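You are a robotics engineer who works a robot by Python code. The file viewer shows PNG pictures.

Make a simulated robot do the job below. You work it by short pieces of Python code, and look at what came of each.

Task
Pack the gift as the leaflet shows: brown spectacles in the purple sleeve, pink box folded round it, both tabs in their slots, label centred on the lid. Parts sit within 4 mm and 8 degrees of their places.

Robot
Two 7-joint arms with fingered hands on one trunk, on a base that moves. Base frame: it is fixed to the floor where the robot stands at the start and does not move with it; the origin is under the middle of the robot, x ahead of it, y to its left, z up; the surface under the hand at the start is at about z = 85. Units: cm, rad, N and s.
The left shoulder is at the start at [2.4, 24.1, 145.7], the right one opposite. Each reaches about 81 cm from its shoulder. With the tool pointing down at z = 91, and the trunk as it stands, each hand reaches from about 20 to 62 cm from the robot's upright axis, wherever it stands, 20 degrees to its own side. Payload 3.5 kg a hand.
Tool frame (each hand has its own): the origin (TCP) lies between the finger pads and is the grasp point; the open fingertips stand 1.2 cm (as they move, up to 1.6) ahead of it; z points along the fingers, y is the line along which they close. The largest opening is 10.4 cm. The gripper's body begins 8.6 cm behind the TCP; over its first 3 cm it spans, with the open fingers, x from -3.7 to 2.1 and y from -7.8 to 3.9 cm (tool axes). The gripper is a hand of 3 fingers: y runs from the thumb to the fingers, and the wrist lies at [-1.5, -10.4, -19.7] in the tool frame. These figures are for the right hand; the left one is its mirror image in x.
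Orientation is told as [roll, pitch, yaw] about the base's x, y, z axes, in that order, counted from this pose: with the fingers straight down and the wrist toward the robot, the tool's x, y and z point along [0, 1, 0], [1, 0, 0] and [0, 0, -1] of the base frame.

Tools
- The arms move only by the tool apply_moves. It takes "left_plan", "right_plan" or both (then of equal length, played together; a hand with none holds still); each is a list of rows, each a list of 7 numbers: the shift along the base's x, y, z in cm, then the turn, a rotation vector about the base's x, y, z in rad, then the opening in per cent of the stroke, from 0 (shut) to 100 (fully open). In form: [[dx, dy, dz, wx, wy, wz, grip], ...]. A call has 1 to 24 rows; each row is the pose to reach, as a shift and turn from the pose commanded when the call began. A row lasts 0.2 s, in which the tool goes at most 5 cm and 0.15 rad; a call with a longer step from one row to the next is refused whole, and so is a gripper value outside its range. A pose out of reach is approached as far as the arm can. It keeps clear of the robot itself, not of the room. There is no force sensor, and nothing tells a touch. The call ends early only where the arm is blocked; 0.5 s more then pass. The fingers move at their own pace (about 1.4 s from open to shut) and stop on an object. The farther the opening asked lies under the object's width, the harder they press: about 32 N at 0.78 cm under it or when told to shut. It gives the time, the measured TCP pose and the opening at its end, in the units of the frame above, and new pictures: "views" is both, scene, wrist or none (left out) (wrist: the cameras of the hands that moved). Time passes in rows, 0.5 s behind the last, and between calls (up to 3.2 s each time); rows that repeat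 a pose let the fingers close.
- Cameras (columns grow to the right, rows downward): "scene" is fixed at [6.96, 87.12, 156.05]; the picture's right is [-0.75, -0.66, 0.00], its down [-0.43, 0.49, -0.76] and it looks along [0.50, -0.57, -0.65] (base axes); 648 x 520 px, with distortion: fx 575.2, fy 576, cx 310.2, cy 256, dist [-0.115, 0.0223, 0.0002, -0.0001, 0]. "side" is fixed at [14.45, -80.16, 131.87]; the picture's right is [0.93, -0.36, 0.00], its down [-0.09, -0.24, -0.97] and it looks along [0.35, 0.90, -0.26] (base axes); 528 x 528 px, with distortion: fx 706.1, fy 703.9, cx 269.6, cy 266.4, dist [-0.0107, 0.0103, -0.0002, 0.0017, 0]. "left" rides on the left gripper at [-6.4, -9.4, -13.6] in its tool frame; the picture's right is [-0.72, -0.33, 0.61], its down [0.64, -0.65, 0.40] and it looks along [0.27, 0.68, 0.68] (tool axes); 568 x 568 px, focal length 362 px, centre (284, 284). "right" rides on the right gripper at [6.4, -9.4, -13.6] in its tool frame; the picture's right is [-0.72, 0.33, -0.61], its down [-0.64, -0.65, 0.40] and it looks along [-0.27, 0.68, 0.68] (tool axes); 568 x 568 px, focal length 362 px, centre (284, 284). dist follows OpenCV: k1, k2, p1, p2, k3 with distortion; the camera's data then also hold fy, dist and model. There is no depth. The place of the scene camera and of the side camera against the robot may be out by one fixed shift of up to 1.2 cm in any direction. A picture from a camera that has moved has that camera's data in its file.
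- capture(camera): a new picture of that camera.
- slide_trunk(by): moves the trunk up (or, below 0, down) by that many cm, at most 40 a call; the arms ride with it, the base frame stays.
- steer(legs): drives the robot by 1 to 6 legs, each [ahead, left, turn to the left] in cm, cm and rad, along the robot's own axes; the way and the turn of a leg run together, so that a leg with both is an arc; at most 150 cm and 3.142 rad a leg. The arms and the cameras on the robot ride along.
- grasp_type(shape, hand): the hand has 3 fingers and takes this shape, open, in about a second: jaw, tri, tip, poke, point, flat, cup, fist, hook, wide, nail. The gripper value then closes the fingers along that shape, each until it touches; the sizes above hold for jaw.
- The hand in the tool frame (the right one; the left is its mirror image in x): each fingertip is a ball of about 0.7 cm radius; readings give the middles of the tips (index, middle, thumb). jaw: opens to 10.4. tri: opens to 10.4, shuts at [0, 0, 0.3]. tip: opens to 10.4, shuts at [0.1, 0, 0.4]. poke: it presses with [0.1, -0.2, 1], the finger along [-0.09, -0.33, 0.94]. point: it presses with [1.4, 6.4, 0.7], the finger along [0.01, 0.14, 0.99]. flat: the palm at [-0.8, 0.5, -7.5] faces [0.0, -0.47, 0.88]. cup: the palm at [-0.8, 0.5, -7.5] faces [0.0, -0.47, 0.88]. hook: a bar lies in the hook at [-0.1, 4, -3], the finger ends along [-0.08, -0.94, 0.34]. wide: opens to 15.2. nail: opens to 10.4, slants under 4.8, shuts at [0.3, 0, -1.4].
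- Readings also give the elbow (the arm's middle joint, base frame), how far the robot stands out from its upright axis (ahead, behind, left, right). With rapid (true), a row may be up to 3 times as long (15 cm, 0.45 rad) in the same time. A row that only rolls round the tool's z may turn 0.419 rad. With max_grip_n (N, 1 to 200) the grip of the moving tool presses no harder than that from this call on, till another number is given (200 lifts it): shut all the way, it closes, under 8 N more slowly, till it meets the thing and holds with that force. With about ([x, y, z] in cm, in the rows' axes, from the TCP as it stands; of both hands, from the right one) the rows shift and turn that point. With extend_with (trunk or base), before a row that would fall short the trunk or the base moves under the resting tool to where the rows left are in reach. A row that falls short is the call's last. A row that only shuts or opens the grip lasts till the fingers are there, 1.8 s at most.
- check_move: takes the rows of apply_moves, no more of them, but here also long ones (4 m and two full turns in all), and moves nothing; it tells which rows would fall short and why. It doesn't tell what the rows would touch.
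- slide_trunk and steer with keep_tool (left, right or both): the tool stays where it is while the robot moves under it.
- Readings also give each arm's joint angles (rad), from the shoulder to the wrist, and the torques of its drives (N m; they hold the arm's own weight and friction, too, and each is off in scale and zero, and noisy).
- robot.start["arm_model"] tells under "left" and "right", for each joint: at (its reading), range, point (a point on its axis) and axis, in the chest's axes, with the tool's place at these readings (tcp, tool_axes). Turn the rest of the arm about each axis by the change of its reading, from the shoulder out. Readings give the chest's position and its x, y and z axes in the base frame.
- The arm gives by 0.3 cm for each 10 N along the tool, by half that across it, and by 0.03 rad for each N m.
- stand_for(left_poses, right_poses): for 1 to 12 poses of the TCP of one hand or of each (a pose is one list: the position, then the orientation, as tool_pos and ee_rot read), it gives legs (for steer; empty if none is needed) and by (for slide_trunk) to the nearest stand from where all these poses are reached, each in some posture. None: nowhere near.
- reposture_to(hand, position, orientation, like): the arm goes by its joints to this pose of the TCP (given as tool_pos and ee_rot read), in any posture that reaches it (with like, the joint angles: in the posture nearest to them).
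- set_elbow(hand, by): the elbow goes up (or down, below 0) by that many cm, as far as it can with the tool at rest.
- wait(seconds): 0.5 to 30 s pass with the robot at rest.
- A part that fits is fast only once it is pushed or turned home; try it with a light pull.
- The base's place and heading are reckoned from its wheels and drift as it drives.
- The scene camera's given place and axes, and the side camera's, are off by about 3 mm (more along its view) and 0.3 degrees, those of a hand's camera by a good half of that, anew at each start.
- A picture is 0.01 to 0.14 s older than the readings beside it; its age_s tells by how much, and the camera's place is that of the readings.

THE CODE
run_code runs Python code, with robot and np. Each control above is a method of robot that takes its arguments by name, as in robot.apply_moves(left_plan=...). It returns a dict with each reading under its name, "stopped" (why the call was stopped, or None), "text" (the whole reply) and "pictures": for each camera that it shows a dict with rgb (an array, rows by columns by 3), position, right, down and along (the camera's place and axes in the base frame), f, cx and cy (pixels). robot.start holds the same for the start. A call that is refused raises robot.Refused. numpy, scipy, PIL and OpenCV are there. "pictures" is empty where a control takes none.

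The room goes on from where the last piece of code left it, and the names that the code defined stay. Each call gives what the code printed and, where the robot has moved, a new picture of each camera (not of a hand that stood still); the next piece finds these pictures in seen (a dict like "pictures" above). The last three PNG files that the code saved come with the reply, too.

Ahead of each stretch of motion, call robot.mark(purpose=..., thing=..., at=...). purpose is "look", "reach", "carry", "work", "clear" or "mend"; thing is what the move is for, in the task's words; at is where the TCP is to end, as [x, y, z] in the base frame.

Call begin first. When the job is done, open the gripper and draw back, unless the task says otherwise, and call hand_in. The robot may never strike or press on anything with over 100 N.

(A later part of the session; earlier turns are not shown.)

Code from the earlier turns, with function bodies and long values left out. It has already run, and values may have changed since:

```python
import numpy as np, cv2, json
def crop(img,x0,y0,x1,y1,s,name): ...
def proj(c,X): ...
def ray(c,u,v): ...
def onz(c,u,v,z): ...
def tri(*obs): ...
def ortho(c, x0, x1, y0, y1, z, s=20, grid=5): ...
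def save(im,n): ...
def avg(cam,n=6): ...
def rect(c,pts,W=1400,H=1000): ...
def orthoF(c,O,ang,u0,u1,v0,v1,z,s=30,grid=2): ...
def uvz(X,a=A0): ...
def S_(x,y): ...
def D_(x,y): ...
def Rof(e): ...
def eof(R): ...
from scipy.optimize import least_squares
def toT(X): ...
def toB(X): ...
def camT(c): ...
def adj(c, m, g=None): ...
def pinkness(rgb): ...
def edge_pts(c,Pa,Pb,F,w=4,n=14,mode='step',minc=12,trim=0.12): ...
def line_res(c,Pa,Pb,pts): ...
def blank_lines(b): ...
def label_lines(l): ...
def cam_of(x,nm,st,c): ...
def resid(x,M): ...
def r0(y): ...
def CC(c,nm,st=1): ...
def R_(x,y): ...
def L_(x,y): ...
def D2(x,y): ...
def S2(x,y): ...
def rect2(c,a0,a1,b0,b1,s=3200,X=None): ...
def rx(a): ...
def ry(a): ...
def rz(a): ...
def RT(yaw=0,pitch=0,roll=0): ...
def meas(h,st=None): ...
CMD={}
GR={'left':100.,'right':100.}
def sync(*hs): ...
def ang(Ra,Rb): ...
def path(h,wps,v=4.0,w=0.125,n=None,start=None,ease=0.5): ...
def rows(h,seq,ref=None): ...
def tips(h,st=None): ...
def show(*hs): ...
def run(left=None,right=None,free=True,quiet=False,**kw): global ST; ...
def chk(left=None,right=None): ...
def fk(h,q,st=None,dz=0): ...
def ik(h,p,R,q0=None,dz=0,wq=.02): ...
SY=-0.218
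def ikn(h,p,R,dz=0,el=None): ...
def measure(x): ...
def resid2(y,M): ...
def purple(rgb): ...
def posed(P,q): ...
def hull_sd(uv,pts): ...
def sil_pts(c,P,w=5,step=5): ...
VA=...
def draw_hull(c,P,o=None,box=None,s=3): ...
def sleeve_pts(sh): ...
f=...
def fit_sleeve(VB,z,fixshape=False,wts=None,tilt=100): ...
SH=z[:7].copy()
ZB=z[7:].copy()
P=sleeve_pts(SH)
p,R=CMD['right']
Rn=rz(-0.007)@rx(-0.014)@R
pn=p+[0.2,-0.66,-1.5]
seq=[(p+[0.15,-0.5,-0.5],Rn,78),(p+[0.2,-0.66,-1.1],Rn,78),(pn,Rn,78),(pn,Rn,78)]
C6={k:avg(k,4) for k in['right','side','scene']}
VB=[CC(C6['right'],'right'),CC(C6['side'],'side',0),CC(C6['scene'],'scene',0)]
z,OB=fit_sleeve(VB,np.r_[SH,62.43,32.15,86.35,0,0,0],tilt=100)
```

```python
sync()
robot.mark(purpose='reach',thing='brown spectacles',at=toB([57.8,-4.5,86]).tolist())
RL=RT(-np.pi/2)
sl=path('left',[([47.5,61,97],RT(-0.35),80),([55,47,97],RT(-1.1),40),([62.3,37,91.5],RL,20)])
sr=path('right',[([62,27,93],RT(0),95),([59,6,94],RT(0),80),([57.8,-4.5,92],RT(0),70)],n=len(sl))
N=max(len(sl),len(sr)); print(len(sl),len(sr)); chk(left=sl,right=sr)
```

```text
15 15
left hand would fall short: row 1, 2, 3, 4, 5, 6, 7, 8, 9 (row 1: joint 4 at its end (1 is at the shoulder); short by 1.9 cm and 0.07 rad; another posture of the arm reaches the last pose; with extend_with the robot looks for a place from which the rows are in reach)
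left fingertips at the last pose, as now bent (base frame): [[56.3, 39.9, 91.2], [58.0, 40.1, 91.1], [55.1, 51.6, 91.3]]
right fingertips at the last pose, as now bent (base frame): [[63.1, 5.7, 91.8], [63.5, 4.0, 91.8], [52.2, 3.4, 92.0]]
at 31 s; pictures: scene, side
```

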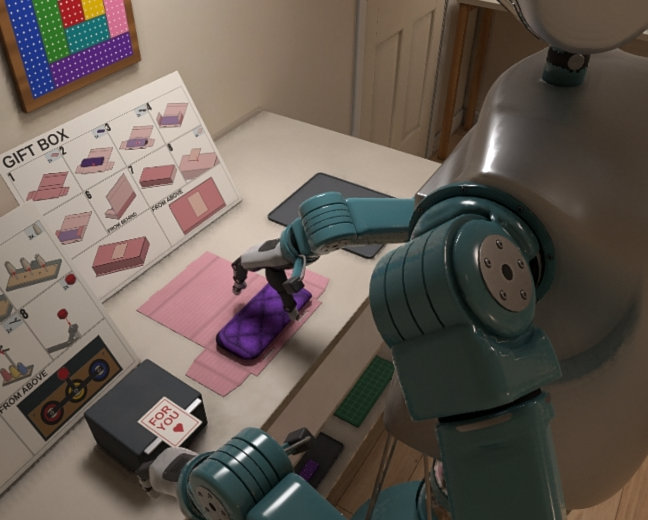

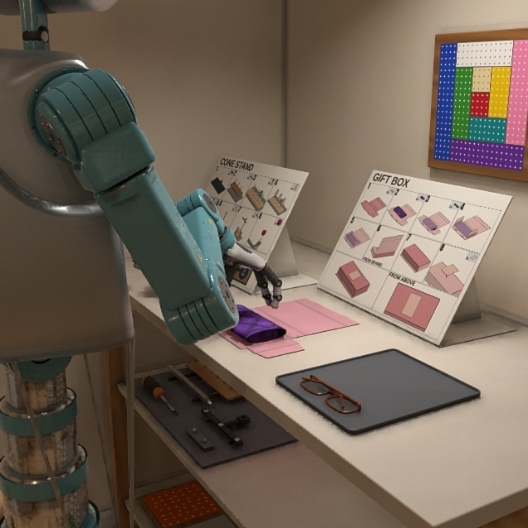

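```python
sl=path('left',[([50.5,67,94.5],RT(-0.25),55),([56,63,99],RT(-0.75),25),([60.5,48,97.5],RT(-1.3),20),([62.3,37,91.5],RL,20)])
sr=path('right',[([62,27,93],RT(0),95),([59,6,94],RT(0),80),([57.8,-4.5,92],RT(0),70)],n=len(sl))
print(len(sl),len(sr)); chk(left=sl,right=sr)
for p,R,g in sl[:9]: print(p.round(1),(p+R@[-.6,.7+g*.052,1]).round(1),round(g))
```

```text
16 16
every row is in reach
left fingertips at the last pose, as now bent (base frame): [[56.3, 39.9, 91.2], [58.0, 40.1, 91.1], [55.1, 51.6, 91.3]]
right fingertips at the last pose, as now bent (base frame): [[63.1, 5.7, 91.8], [63.5, 4.0, 91.8], [52.2, 3.4, 92.0]]
[48.6 66.4 92.5] [53.7 65.4 91.5] 85
[49.6 66.9 93.7] [53.7 65.5 92.6] 69
[50.8 67.  94.8] [54.  65.5 93.8] 54
[52.  66.6 96. ] [54.7 64.9 95. ] 47
[53.3 65.8 97.3] [55.5 64.  96.3] 40
[54.6 64.7 98.4] [56.2 62.8 97.4] 33
[55.8 63.3 99. ] [56.9 61.4 98. ] 26
[56.9 61.3 98.9] [57.8 59.4 97.9] 24
[58.  58.2 98.7] [58.6 56.2 97.7] 23
at 31 s; pictures: scene, side
```

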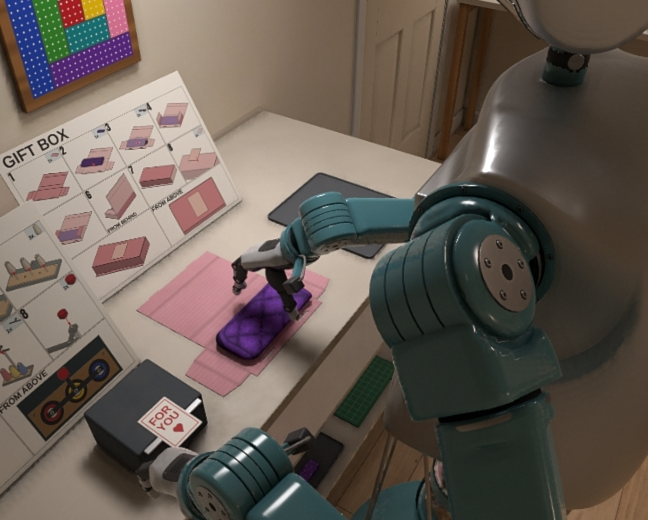

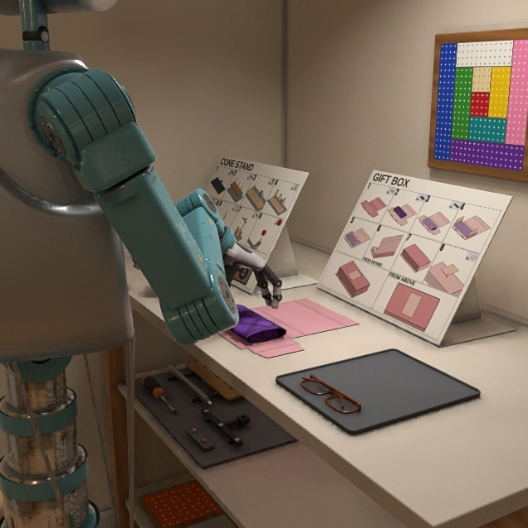

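```python
ST=robot.grasp_type(shape='nail',hand='right'); sync(); GR['right']=100; show('right')
sr=path('right',[([62,27,93],RT(0),90),([59,6,93],RT(0),60),([57.8,-4.5,90],RT(0),46)],n=len(sl))
run(left=sl,right=sr)
C7={k:avg(k,4) for k in['right','side','left','scene']}
crop(C7['side']['rgb'],255,270,445,440,6,'a.png')
```

```text
right tcp [62.52 31.39 89.72] rpy [-0.007 -0.019 -0.01 ] err [0. 0. 0.] [0. 0. 0.] w 9.11 nail
   tips [[68.33, 31.43, 89.62], [62.09, 30.54, 94.19], [56.51, 31.43, 89.6]] tool [[0.1, 5.8, 0.21], [-0.88, -0.34, -4.47], [-0.02, -6.01, 0.01]]
   q [0.522, 0.075, -1.075, 1.852, -0.166, -1.684, 1.052] tq [8.37, -3.24, 3.26, 5.15, -0.36, 0.32, 0.09] elbow [ 41.   6. 101.]
t 32.0 chest [ 25.1  29.6 127.7] stopped None
left tcp [61.96 36.65 91.61] rpy [-0.006  0.007 -1.575] err [-0.34 -0.35  0.11] [ 0.007  0.006 -0.004] w 2.02 jaw
   tips [[61.35, 34.84, 91.16], [62.99, 34.9, 91.2], [61.97, 38.45, 91.25]] tool [[-0.6, 1.82, 0.44], [1.04, 1.75, 0.39], [0.0, -1.8, 0.37]]
   q [0.672, 0.506, -0.805, 1.799, 1.203, -1.346, -0.709] tq [10.62, 1.64, 3.29, 3.36, 0.68, 0.69, -0.01] elbow [ 44.  66. 106.]
right tcp [57.92 -4.3  90.11] rpy [-0.006 -0.011  0.004] err [0.12 0.2  0.11] [-0.006 -0.011  0.004] w 4.54 nail
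   tips [[60.57, -4.21, 91.28], [57.41, -5.19, 94.79], [54.89, -4.25, 91.17]] tool [[0.08, 2.67, -1.14], [-0.91, -0.46, -4.68], [0.06, -3.02, -1.09]]
   q [-0.176, 1.292, -0.344, 2.286, 0.374, -0.925, 1.056] tq [4.99, 7.32, 4.88, 3.25, -0.28, 0.17, 0.03] elbow [ 27. -23. 118.]
t 36.0 chest [ 25.   29.6 127.8] stopped None
at 36 s; pictures: scene, right, left, side, a.png
```

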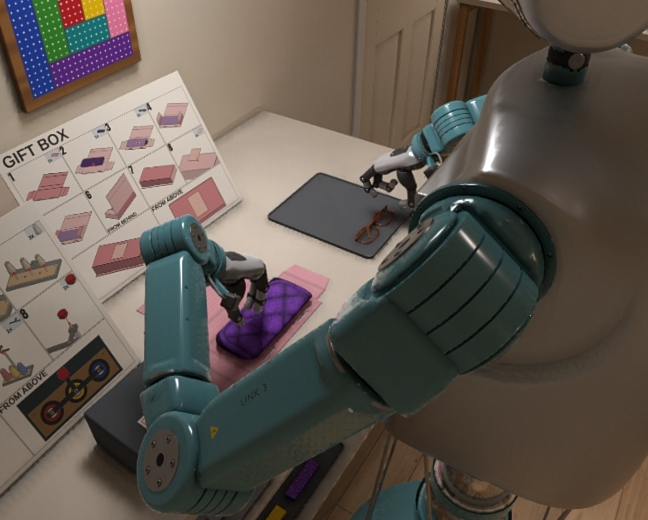

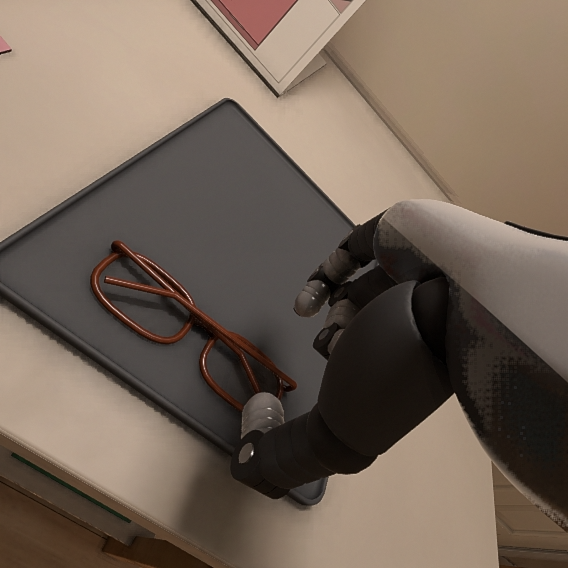

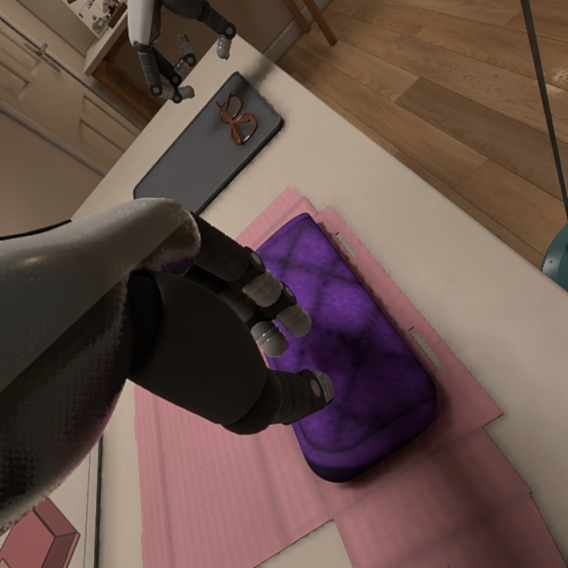

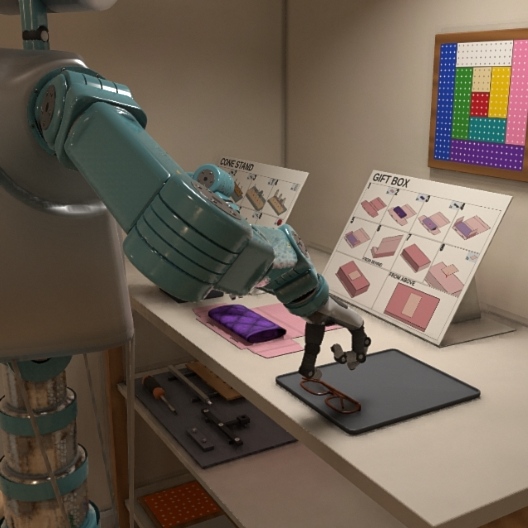

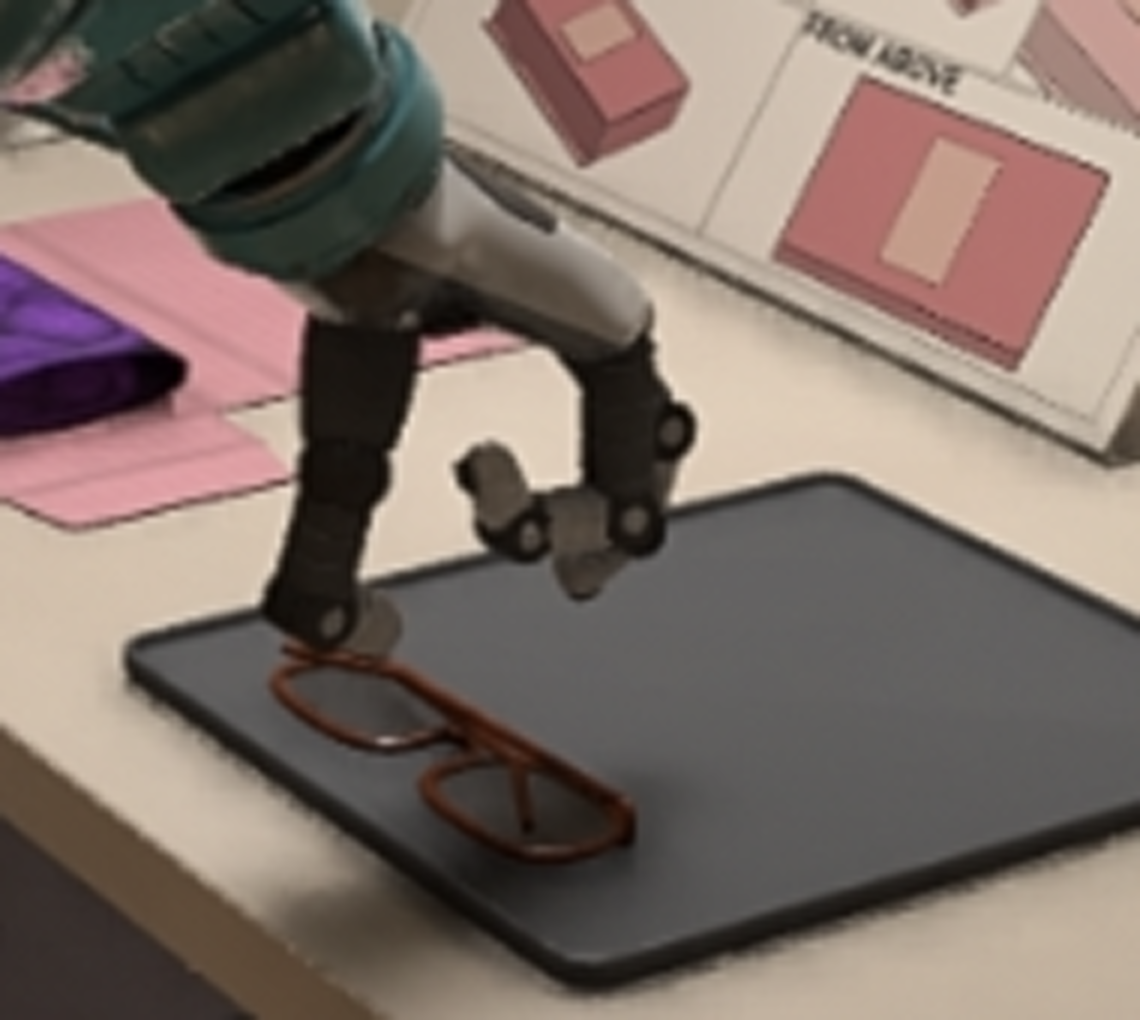

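```python
K7={'right':CC(C7['right'],'right'),'left':CC(C7['left'],'left'),'side':CC(C7['side'],'side',0),'scene':CC(C7['scene'],'scene',0)}
save(orthoF(K7['right'],(0,0),0,52,64,-11,8,85.62,60,1),'a.png')
crop(C7['left']['rgb'],115,0,275,160,7,'b.png')
crop(C7['right']['rgb'],80,220,380,510,4,'c.png')
```

```text
at 36 s; pictures: a.png, b.png, c.png
```

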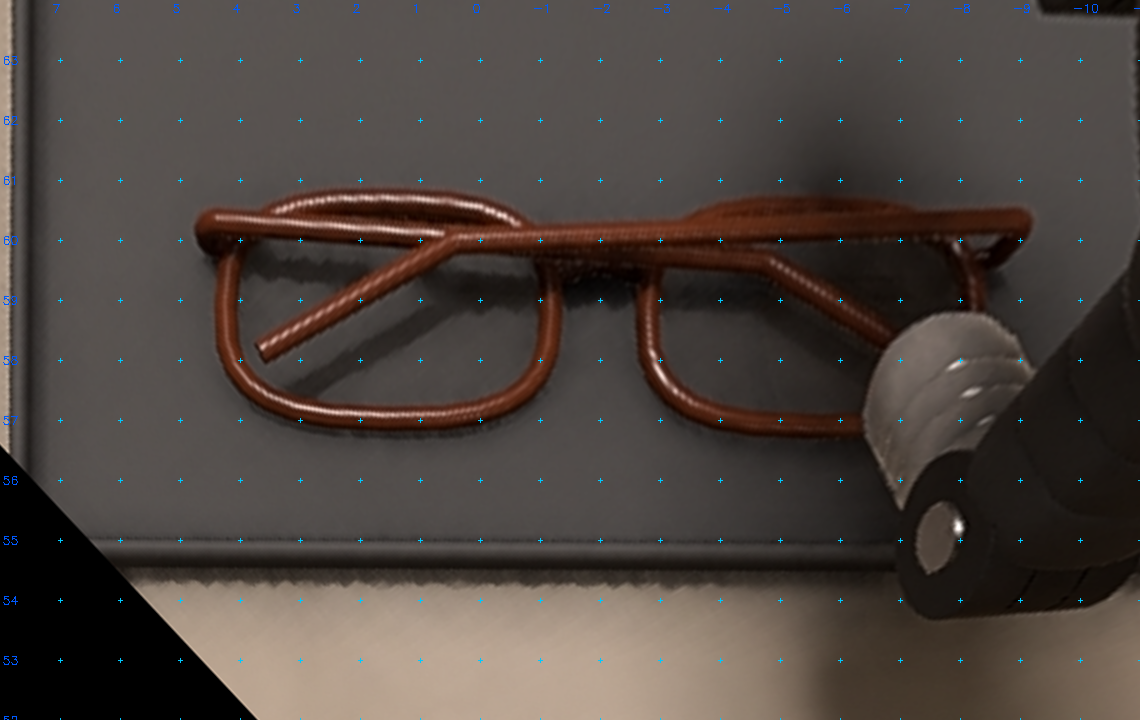

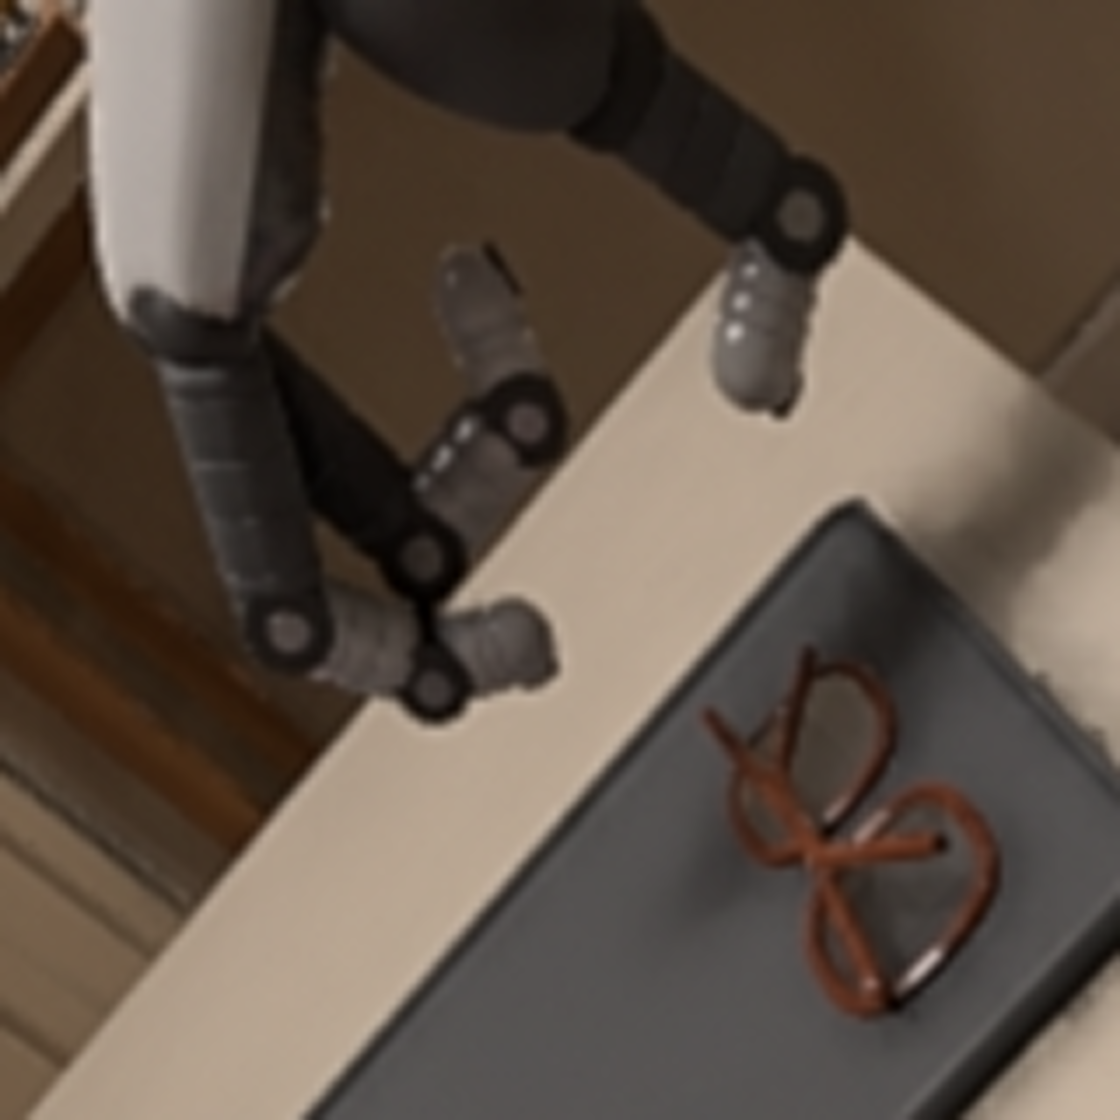

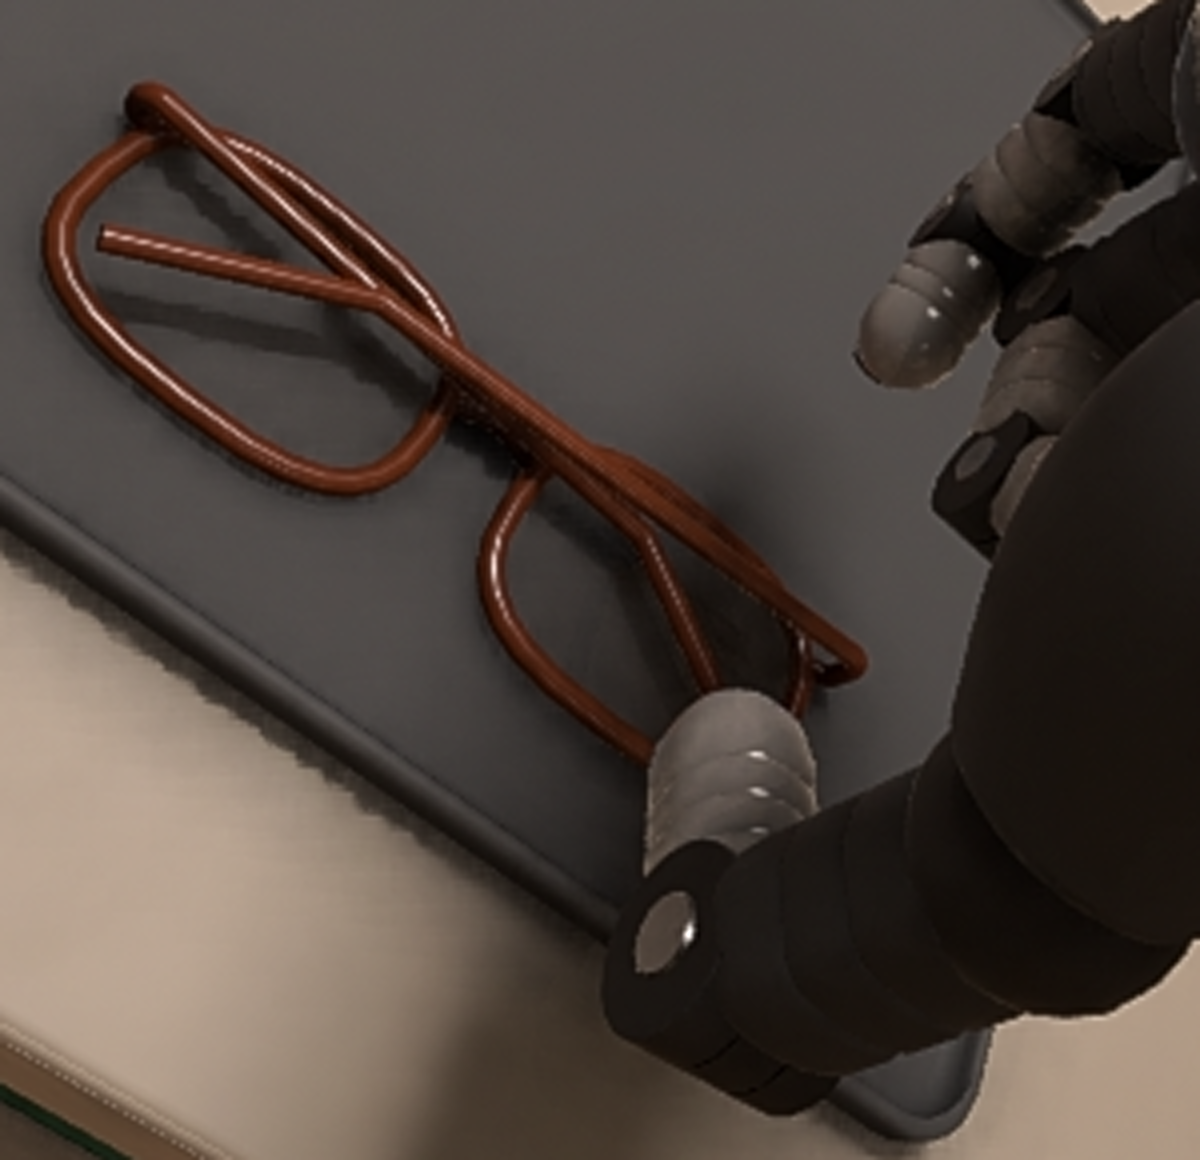

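```python
def planeview(c,O,ex,ey,x0,x1,y0,y1,s=60,grid=1):
    # picture: right = ex, up = ey
    xs=x0+np.arange(int((x1-x0)*s))/s; ys=y1-np.arange(int((y1-y0)*s))/s
    Y,X=np.meshgrid(ys,xs,indexing='ij'); Q=np.array(O,float)+X[...,None]*np.array(ex,float)+Y[...,None]*np.array(ey,float)
    uv=proj(c,Q).astype(np.float32); im=np.ascontiguousarray(cv2.remap(c['rgb'],uv[...,0],uv[...,1],cv2.INTER_CUBIC))
    for y in np.arange(np.ceil(y0/grid)*grid,y1,grid):
        r=int(round((y1-y)*s)); cv2.putText(im,'%g'%y,(2,r+4),0,0.4,(0,90,255),1)
        for x in np.arange(np.ceil(x0/grid)*grid,x1,grid): cv2.drawMarker(im,(int(round((x-x0)*s)),r),(0,200,255),cv2.MARKER_CROSS,5,1)
    for x in np.arange(np.ceil(x0/grid)*grid,x1,grid): cv2.putText(im,'%g'%x,(int(round((x-x0)*s))-8,12),0,0.4,(0,90,255),1)
    return im
p,R=meas('right')
save(planeview(K7['left'],p,R[:,1],-R[:,2],-8,8,-2,11,70),'a.png')
save(np.vstack([orthoF(K7[k],(0,0),0,54,63,-11,8,85.62,50,1) for k in['left','side','scene']]),'b.png')
```

```text
at 36 s; pictures: a.png, b.png
```

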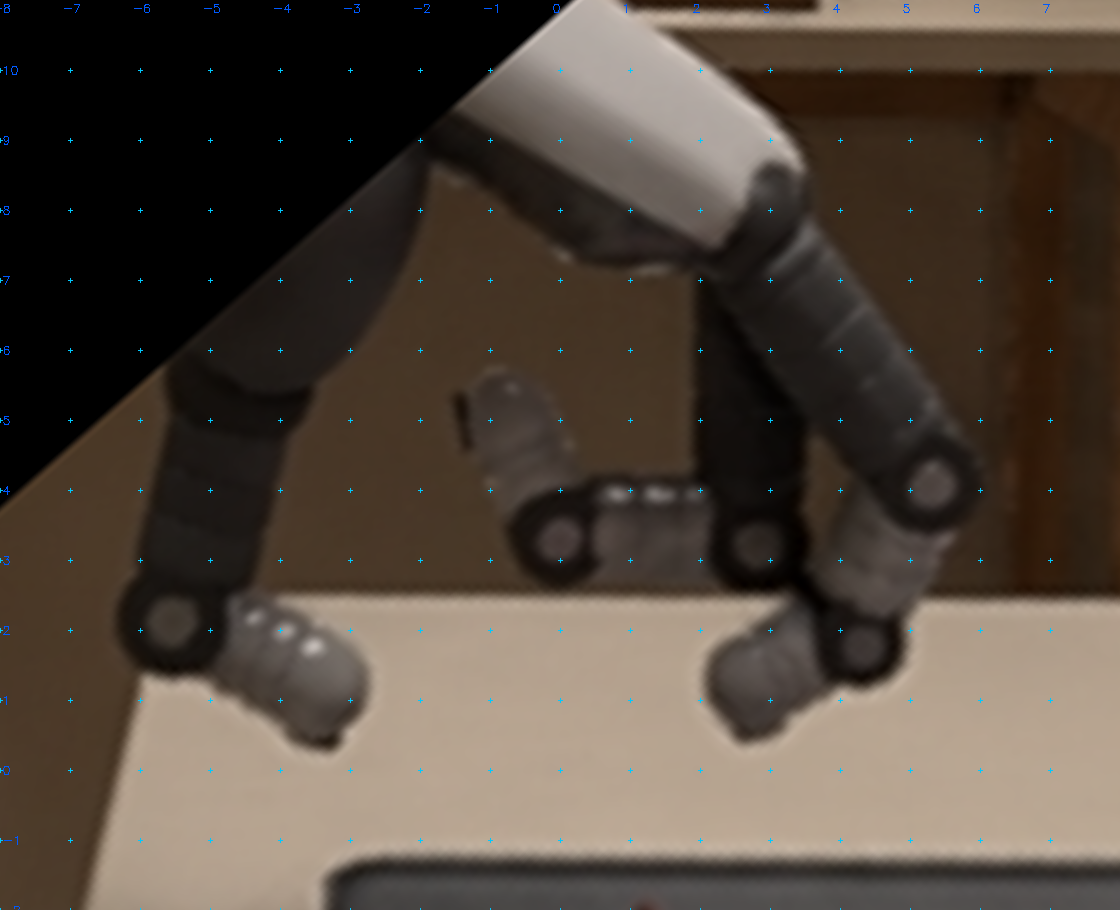

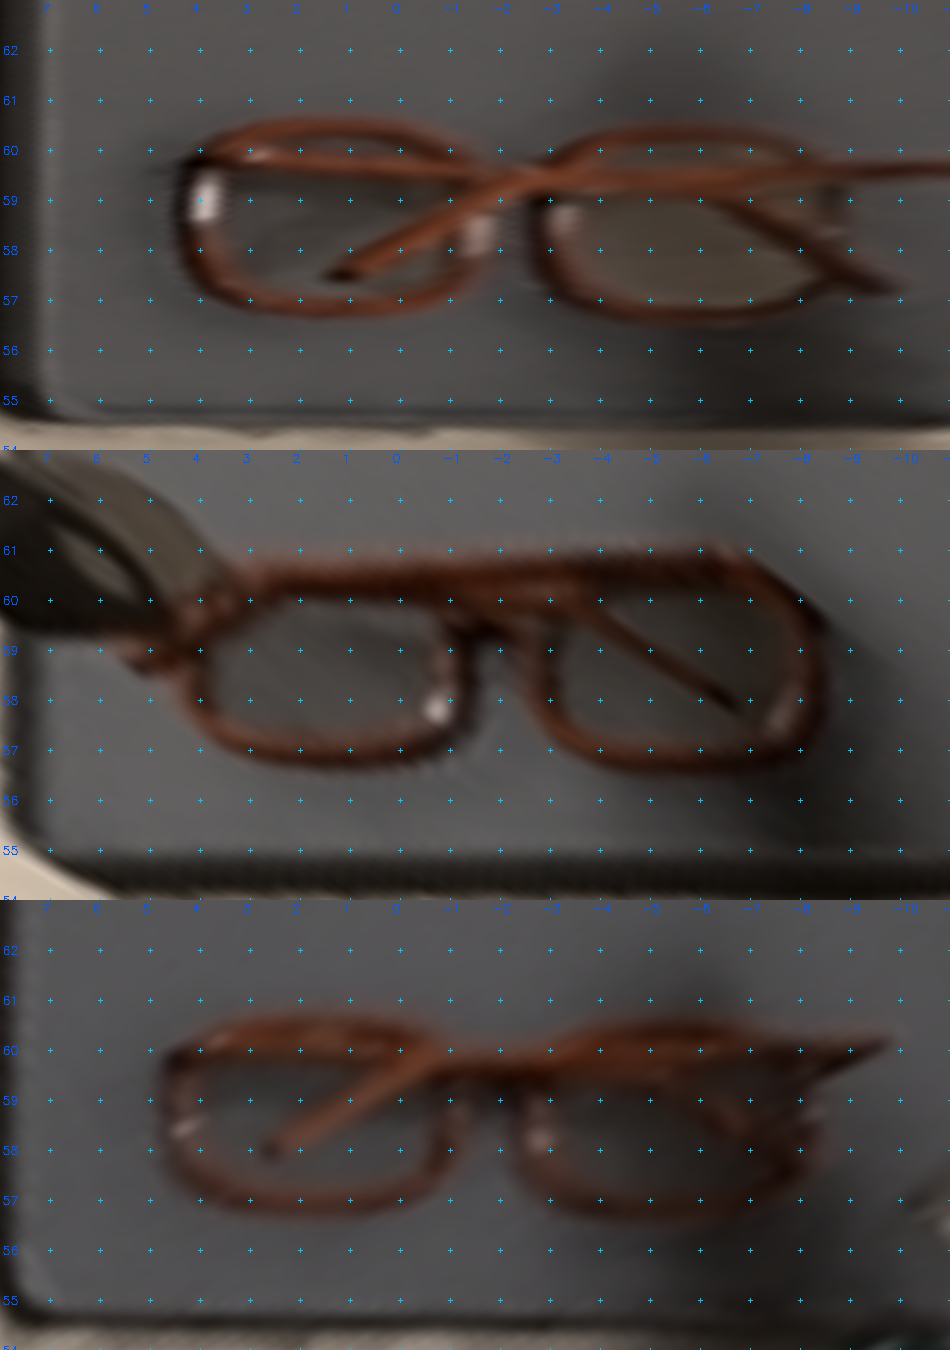

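```python
sync()
Rs_=RT(-0.02); ps=np.array([58.8,-5.45,85.2])
robot.mark(purpose='reach',thing='brown spectacles',at=toB(ps).tolist())
sr=path('right',[([58.8,-5.45,87.3],Rs_,46,1.5),(ps,Rs_,46,.7)])
sl=path('left',[([62.4,36.8,89.6],RL,20,1.2),([62.4,36.8,88.55],RL,20,.5)],n=len(sr))
run(left=sl,right=sr,free=False)
```

```text
left tcp [62.69 36.89 88.77] rpy [ 0.005 -0.003 -1.564] err [0.29 0.09 0.22] [-0.003 -0.005  0.007] w 2.05 jaw
   tips [[62.1, 35.06, 88.33], [63.74, 35.14, 88.39], [62.65, 38.8, 88.44]] tool [[-0.6, 1.82, 0.44], [1.04, 1.75, 0.39], [-0.02, -1.91, 0.32]]
   q [0.639, 0.497, -0.813, 1.726, 1.189, -1.281, -0.784] tq [8.69, 1.14, 1.69, 2.41, 0.18, 0.24, 0.02] elbow [ 43.  66. 105.]
right tcp [58.68 -5.63 85.29] rpy [ 0.009  0.005 -0.018] err [-0.12 -0.18  0.09] [0.009 0.005 0.002] w 4.73 nail
   tips [[61.76, -5.59, 86.74], [58.22, -6.58, 89.96], [55.42, -5.57, 86.7]] tool [[0.11, 3.07, -1.46], [-0.91, -0.46, -4.68], [0.02, -3.26, -1.39]]
   q [-0.136, 1.169, -0.412, 2.112, 0.346, -0.84, 0.972] tq [4.24, 8.22, 5.02, 3.62, -0.2, 0.27, 0.13] elbow [ 26. -22. 114.]
t 37.7 chest [ 24.9  29.6 127.8] stopped None
at 38 s; pictures: scene, right, left, side
```

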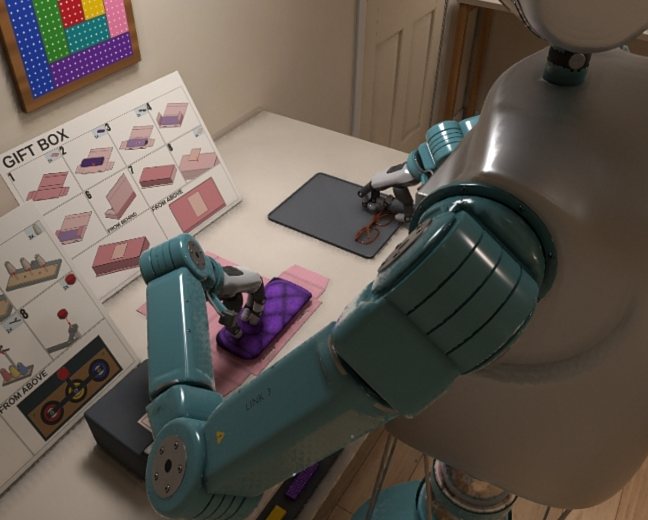

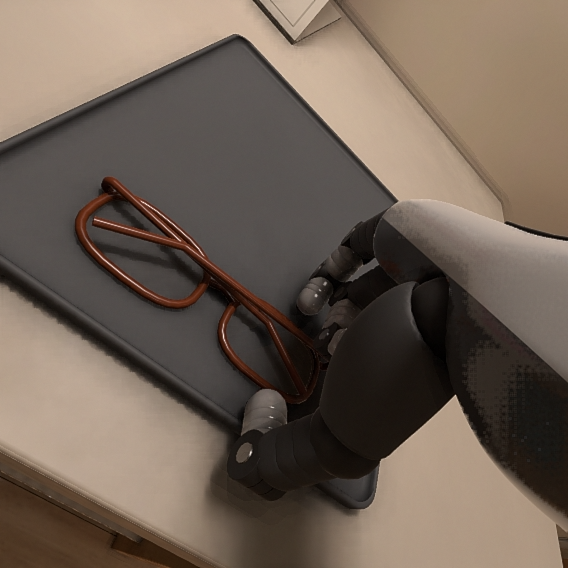

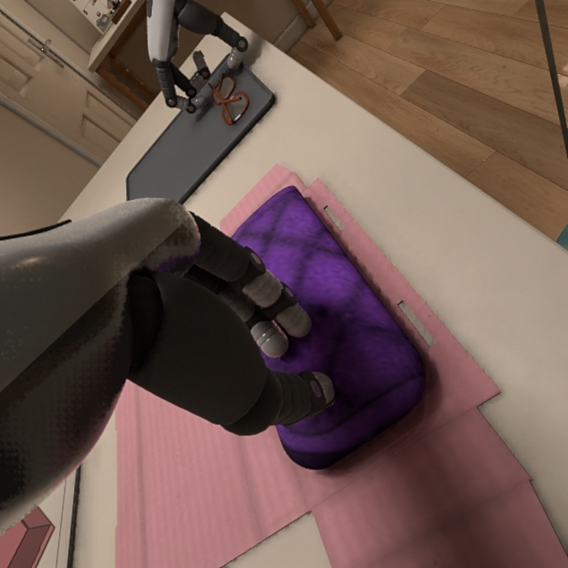

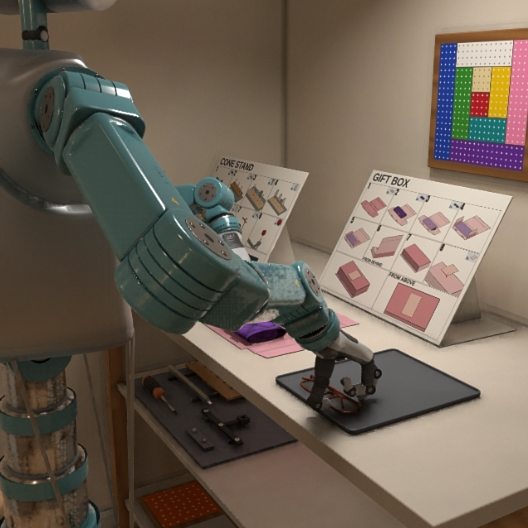

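```python
C8={k:avg(k,4) for k in['right','left','side']}
K8={'right':CC(C8['right'],'right'),'left':CC(C8['left'],'left'),'side':CC(C8['side'],'side',0)}
p,R=meas('right')
save(planeview(K8['left'],[0,p[1],0],[1,0,0],[0,0,1],51,67,83,94,70),'a.png')
save(planeview(K8['side'],[0,p[1],0],[1,0,0],[0,0,1],51,67,83,94,70),'b.png')
crop(C8['right']['rgb'],180,230,380,510,4,'c.png')
```

```text
at 38 s; pictures: a.png, b.png, c.png
```

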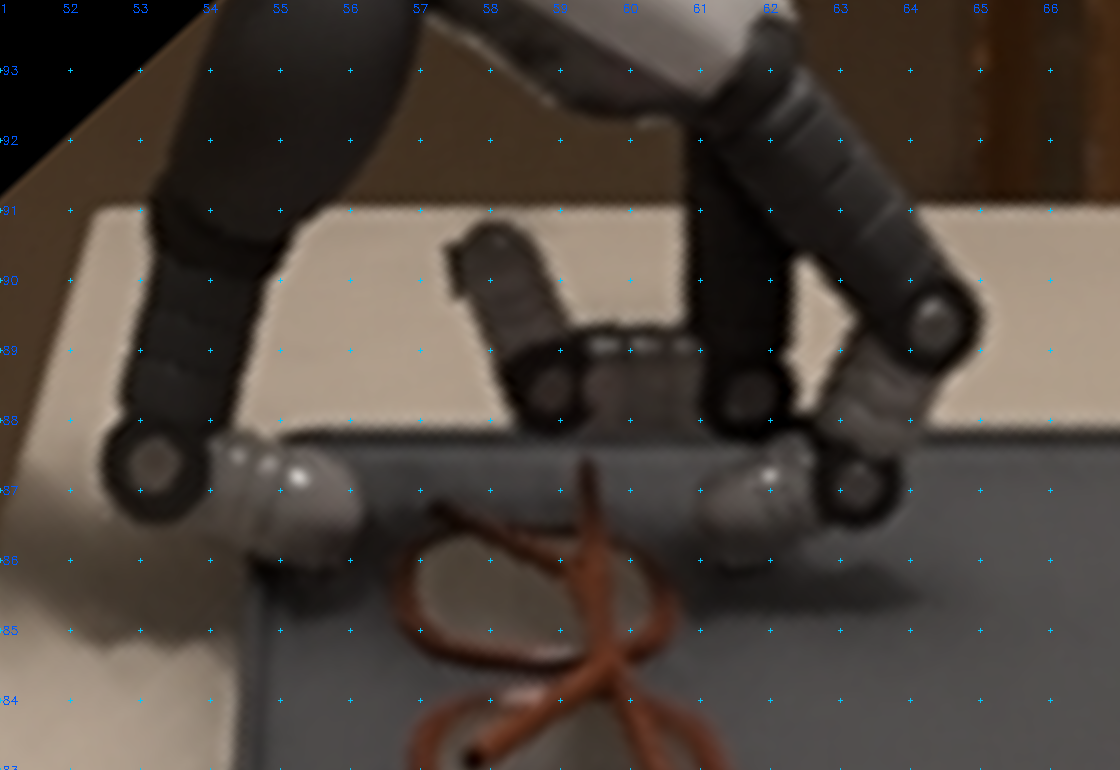

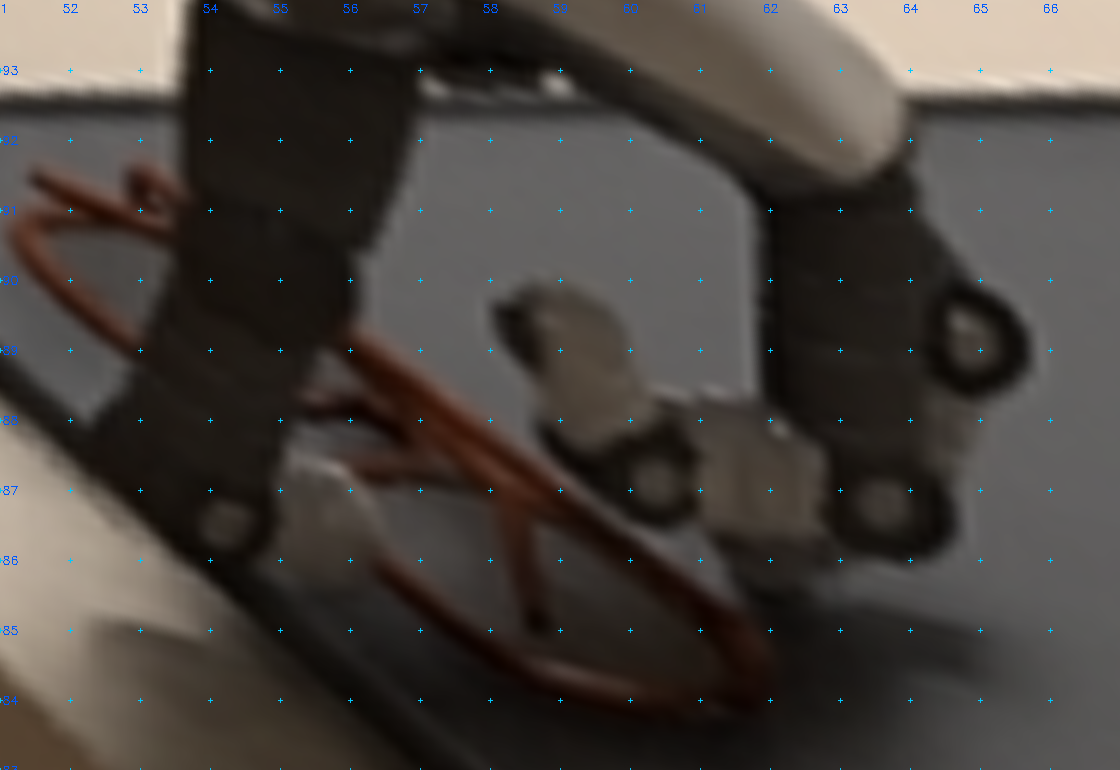

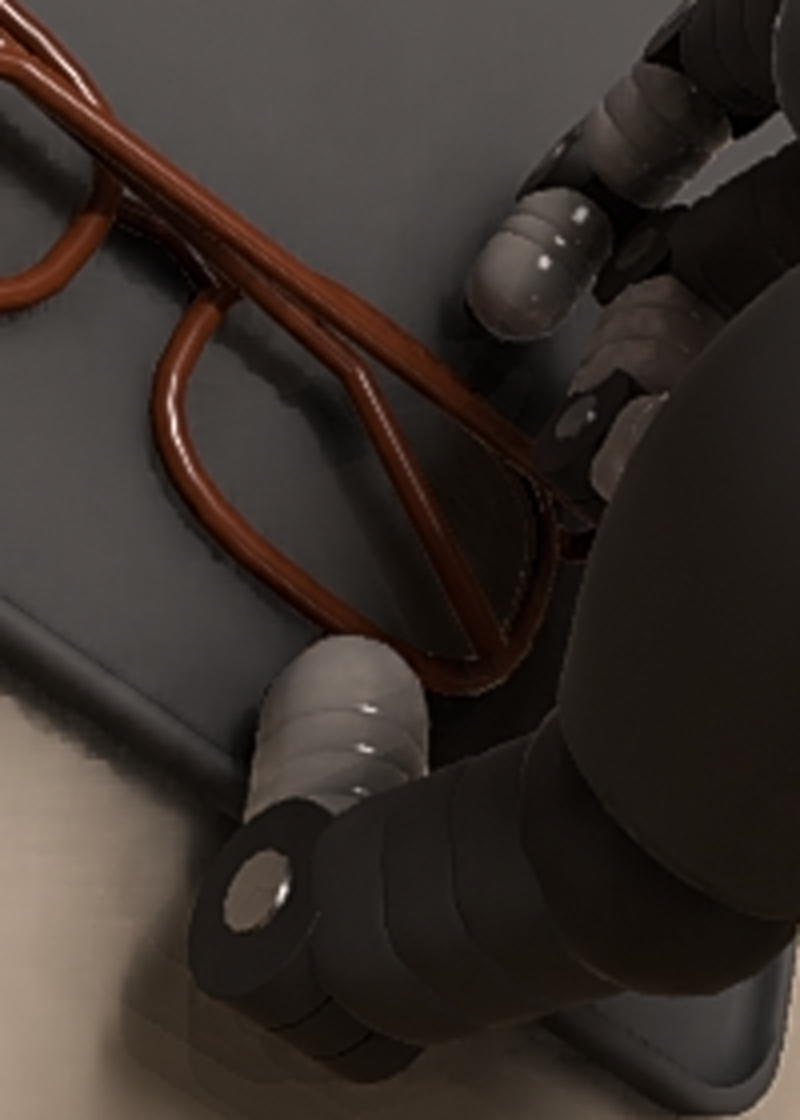

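```python
p,R=CMD['right']
p1=p+[0.05,0.1,-0.3]; run(right=[(p1,R,46),(p1,R,46)],free=False)
p1=p1+[0,0,-0.25]; run(right=[(p1,R,46),(p1,R,46)],free=False)
```

```text
right tcp [58.88 -5.44 84.98] rpy [ 0.008  0.007 -0.018] err [ 0.03 -0.09  0.08] [0.008 0.007 0.002] w 4.73 nail
   tips [[61.96, -5.4, 86.42], [58.43, -6.38, 89.66], [55.63, -5.37, 86.39]] tool [[0.11, 3.07, -1.46], [-0.91, -0.46, -4.68], [0.02, -3.26, -1.39]]
   q [-0.127, 1.161, -0.419, 2.101, 0.347, -0.84, 0.963] tq [4.68, 8.41, 5.21, 3.3, -0.18, 0.22, 0.05] elbow [ 27. -21. 114.]
t 38.6 chest [ 24.9  29.5 127.7] stopped None
right tcp [58.74 -5.55 84.9 ] rpy [ 0.009  0.007 -0.018] err [-0.11 -0.2   0.25] [0.009 0.007 0.002] w 4.74 nail
   tips [[61.82, -5.51, 86.34], [58.3, -6.49, 89.57], [55.65, -5.45, 86.33]] tool [[0.11, 3.07, -1.46], [-0.91, -0.46, -4.68], [0.06, -3.1, -1.41]]
   q [-0.122, 1.159, -0.421, 2.098, 0.351, -0.84, 0.958] tq [3.3, 7.97, 3.36, 2.24, 0.06, -0.04, -0.04] elbow [ 26. -22. 114.]
t 39.2 chest [ 24.9  29.6 127.8] stopped None
at 39 s; pictures: scene, side
```

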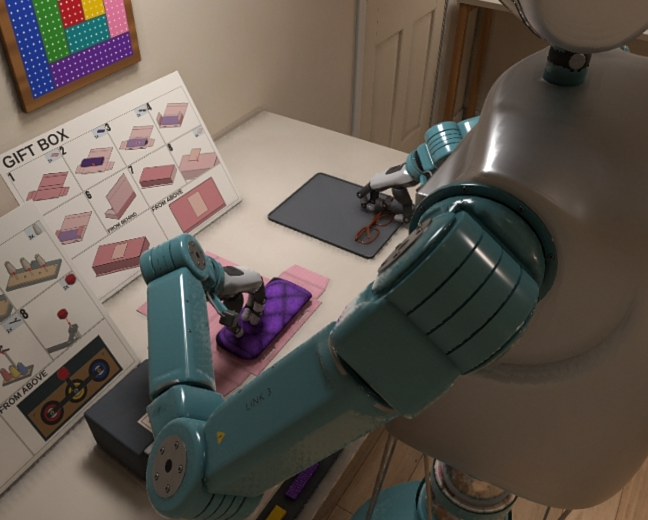

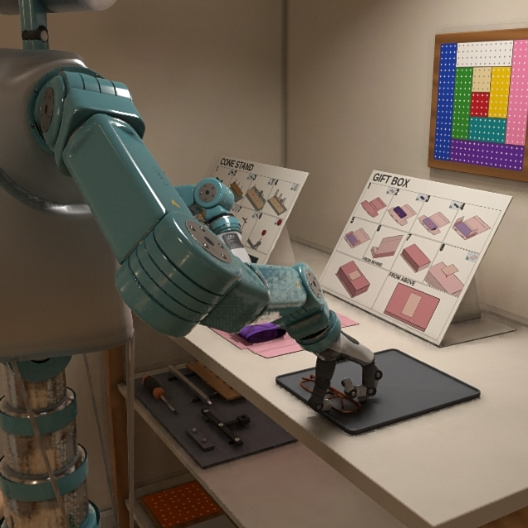

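```python
p,R=CMD['right']; p1=p+[0,0,0.08]
run(right=[(p1,R,0),(p1,R,0),(p1,R,0)],free=False,max_grip_n=5)
C9={k:avg(k,4) for k in['right','left']}
K9={k:CC(C9[k],k) for k in C9}; p,R=meas('right')
save(planeview(K9['left'],[0,p[1],0],[1,0,0],[0,0,1],51,67,83,94,70),'a.png')
crop(C9['right']['rgb'],60,160,380,510,3.4,'c.png')
```

```text
right tcp [58.74 -5.52 84.86] rpy [ 0.008  0.008 -0.018] err [-0.11 -0.17  0.13] [0.008 0.008 0.002] w 3.57 nail
   tips [[61.26, -5.41, 86.23], [58.37, -6.47, 90.45], [56.2, -5.45, 86.36]] tool [[0.17, 2.5, -1.39], [-0.91, -0.4, -5.59], [0.04, -2.56, -1.48]]
   q [-0.127, 1.157, -0.421, 2.1, 0.346, -0.84, 0.962] tq [3.64, 8.21, 4.51, 2.81, -0.07, 0.17, 0.04] elbow [ 26. -22. 114.]
t 40.9 chest [ 24.9  29.6 127.7] stopped None
at 41 s; pictures: scene, right, side, a.png, c.png
```

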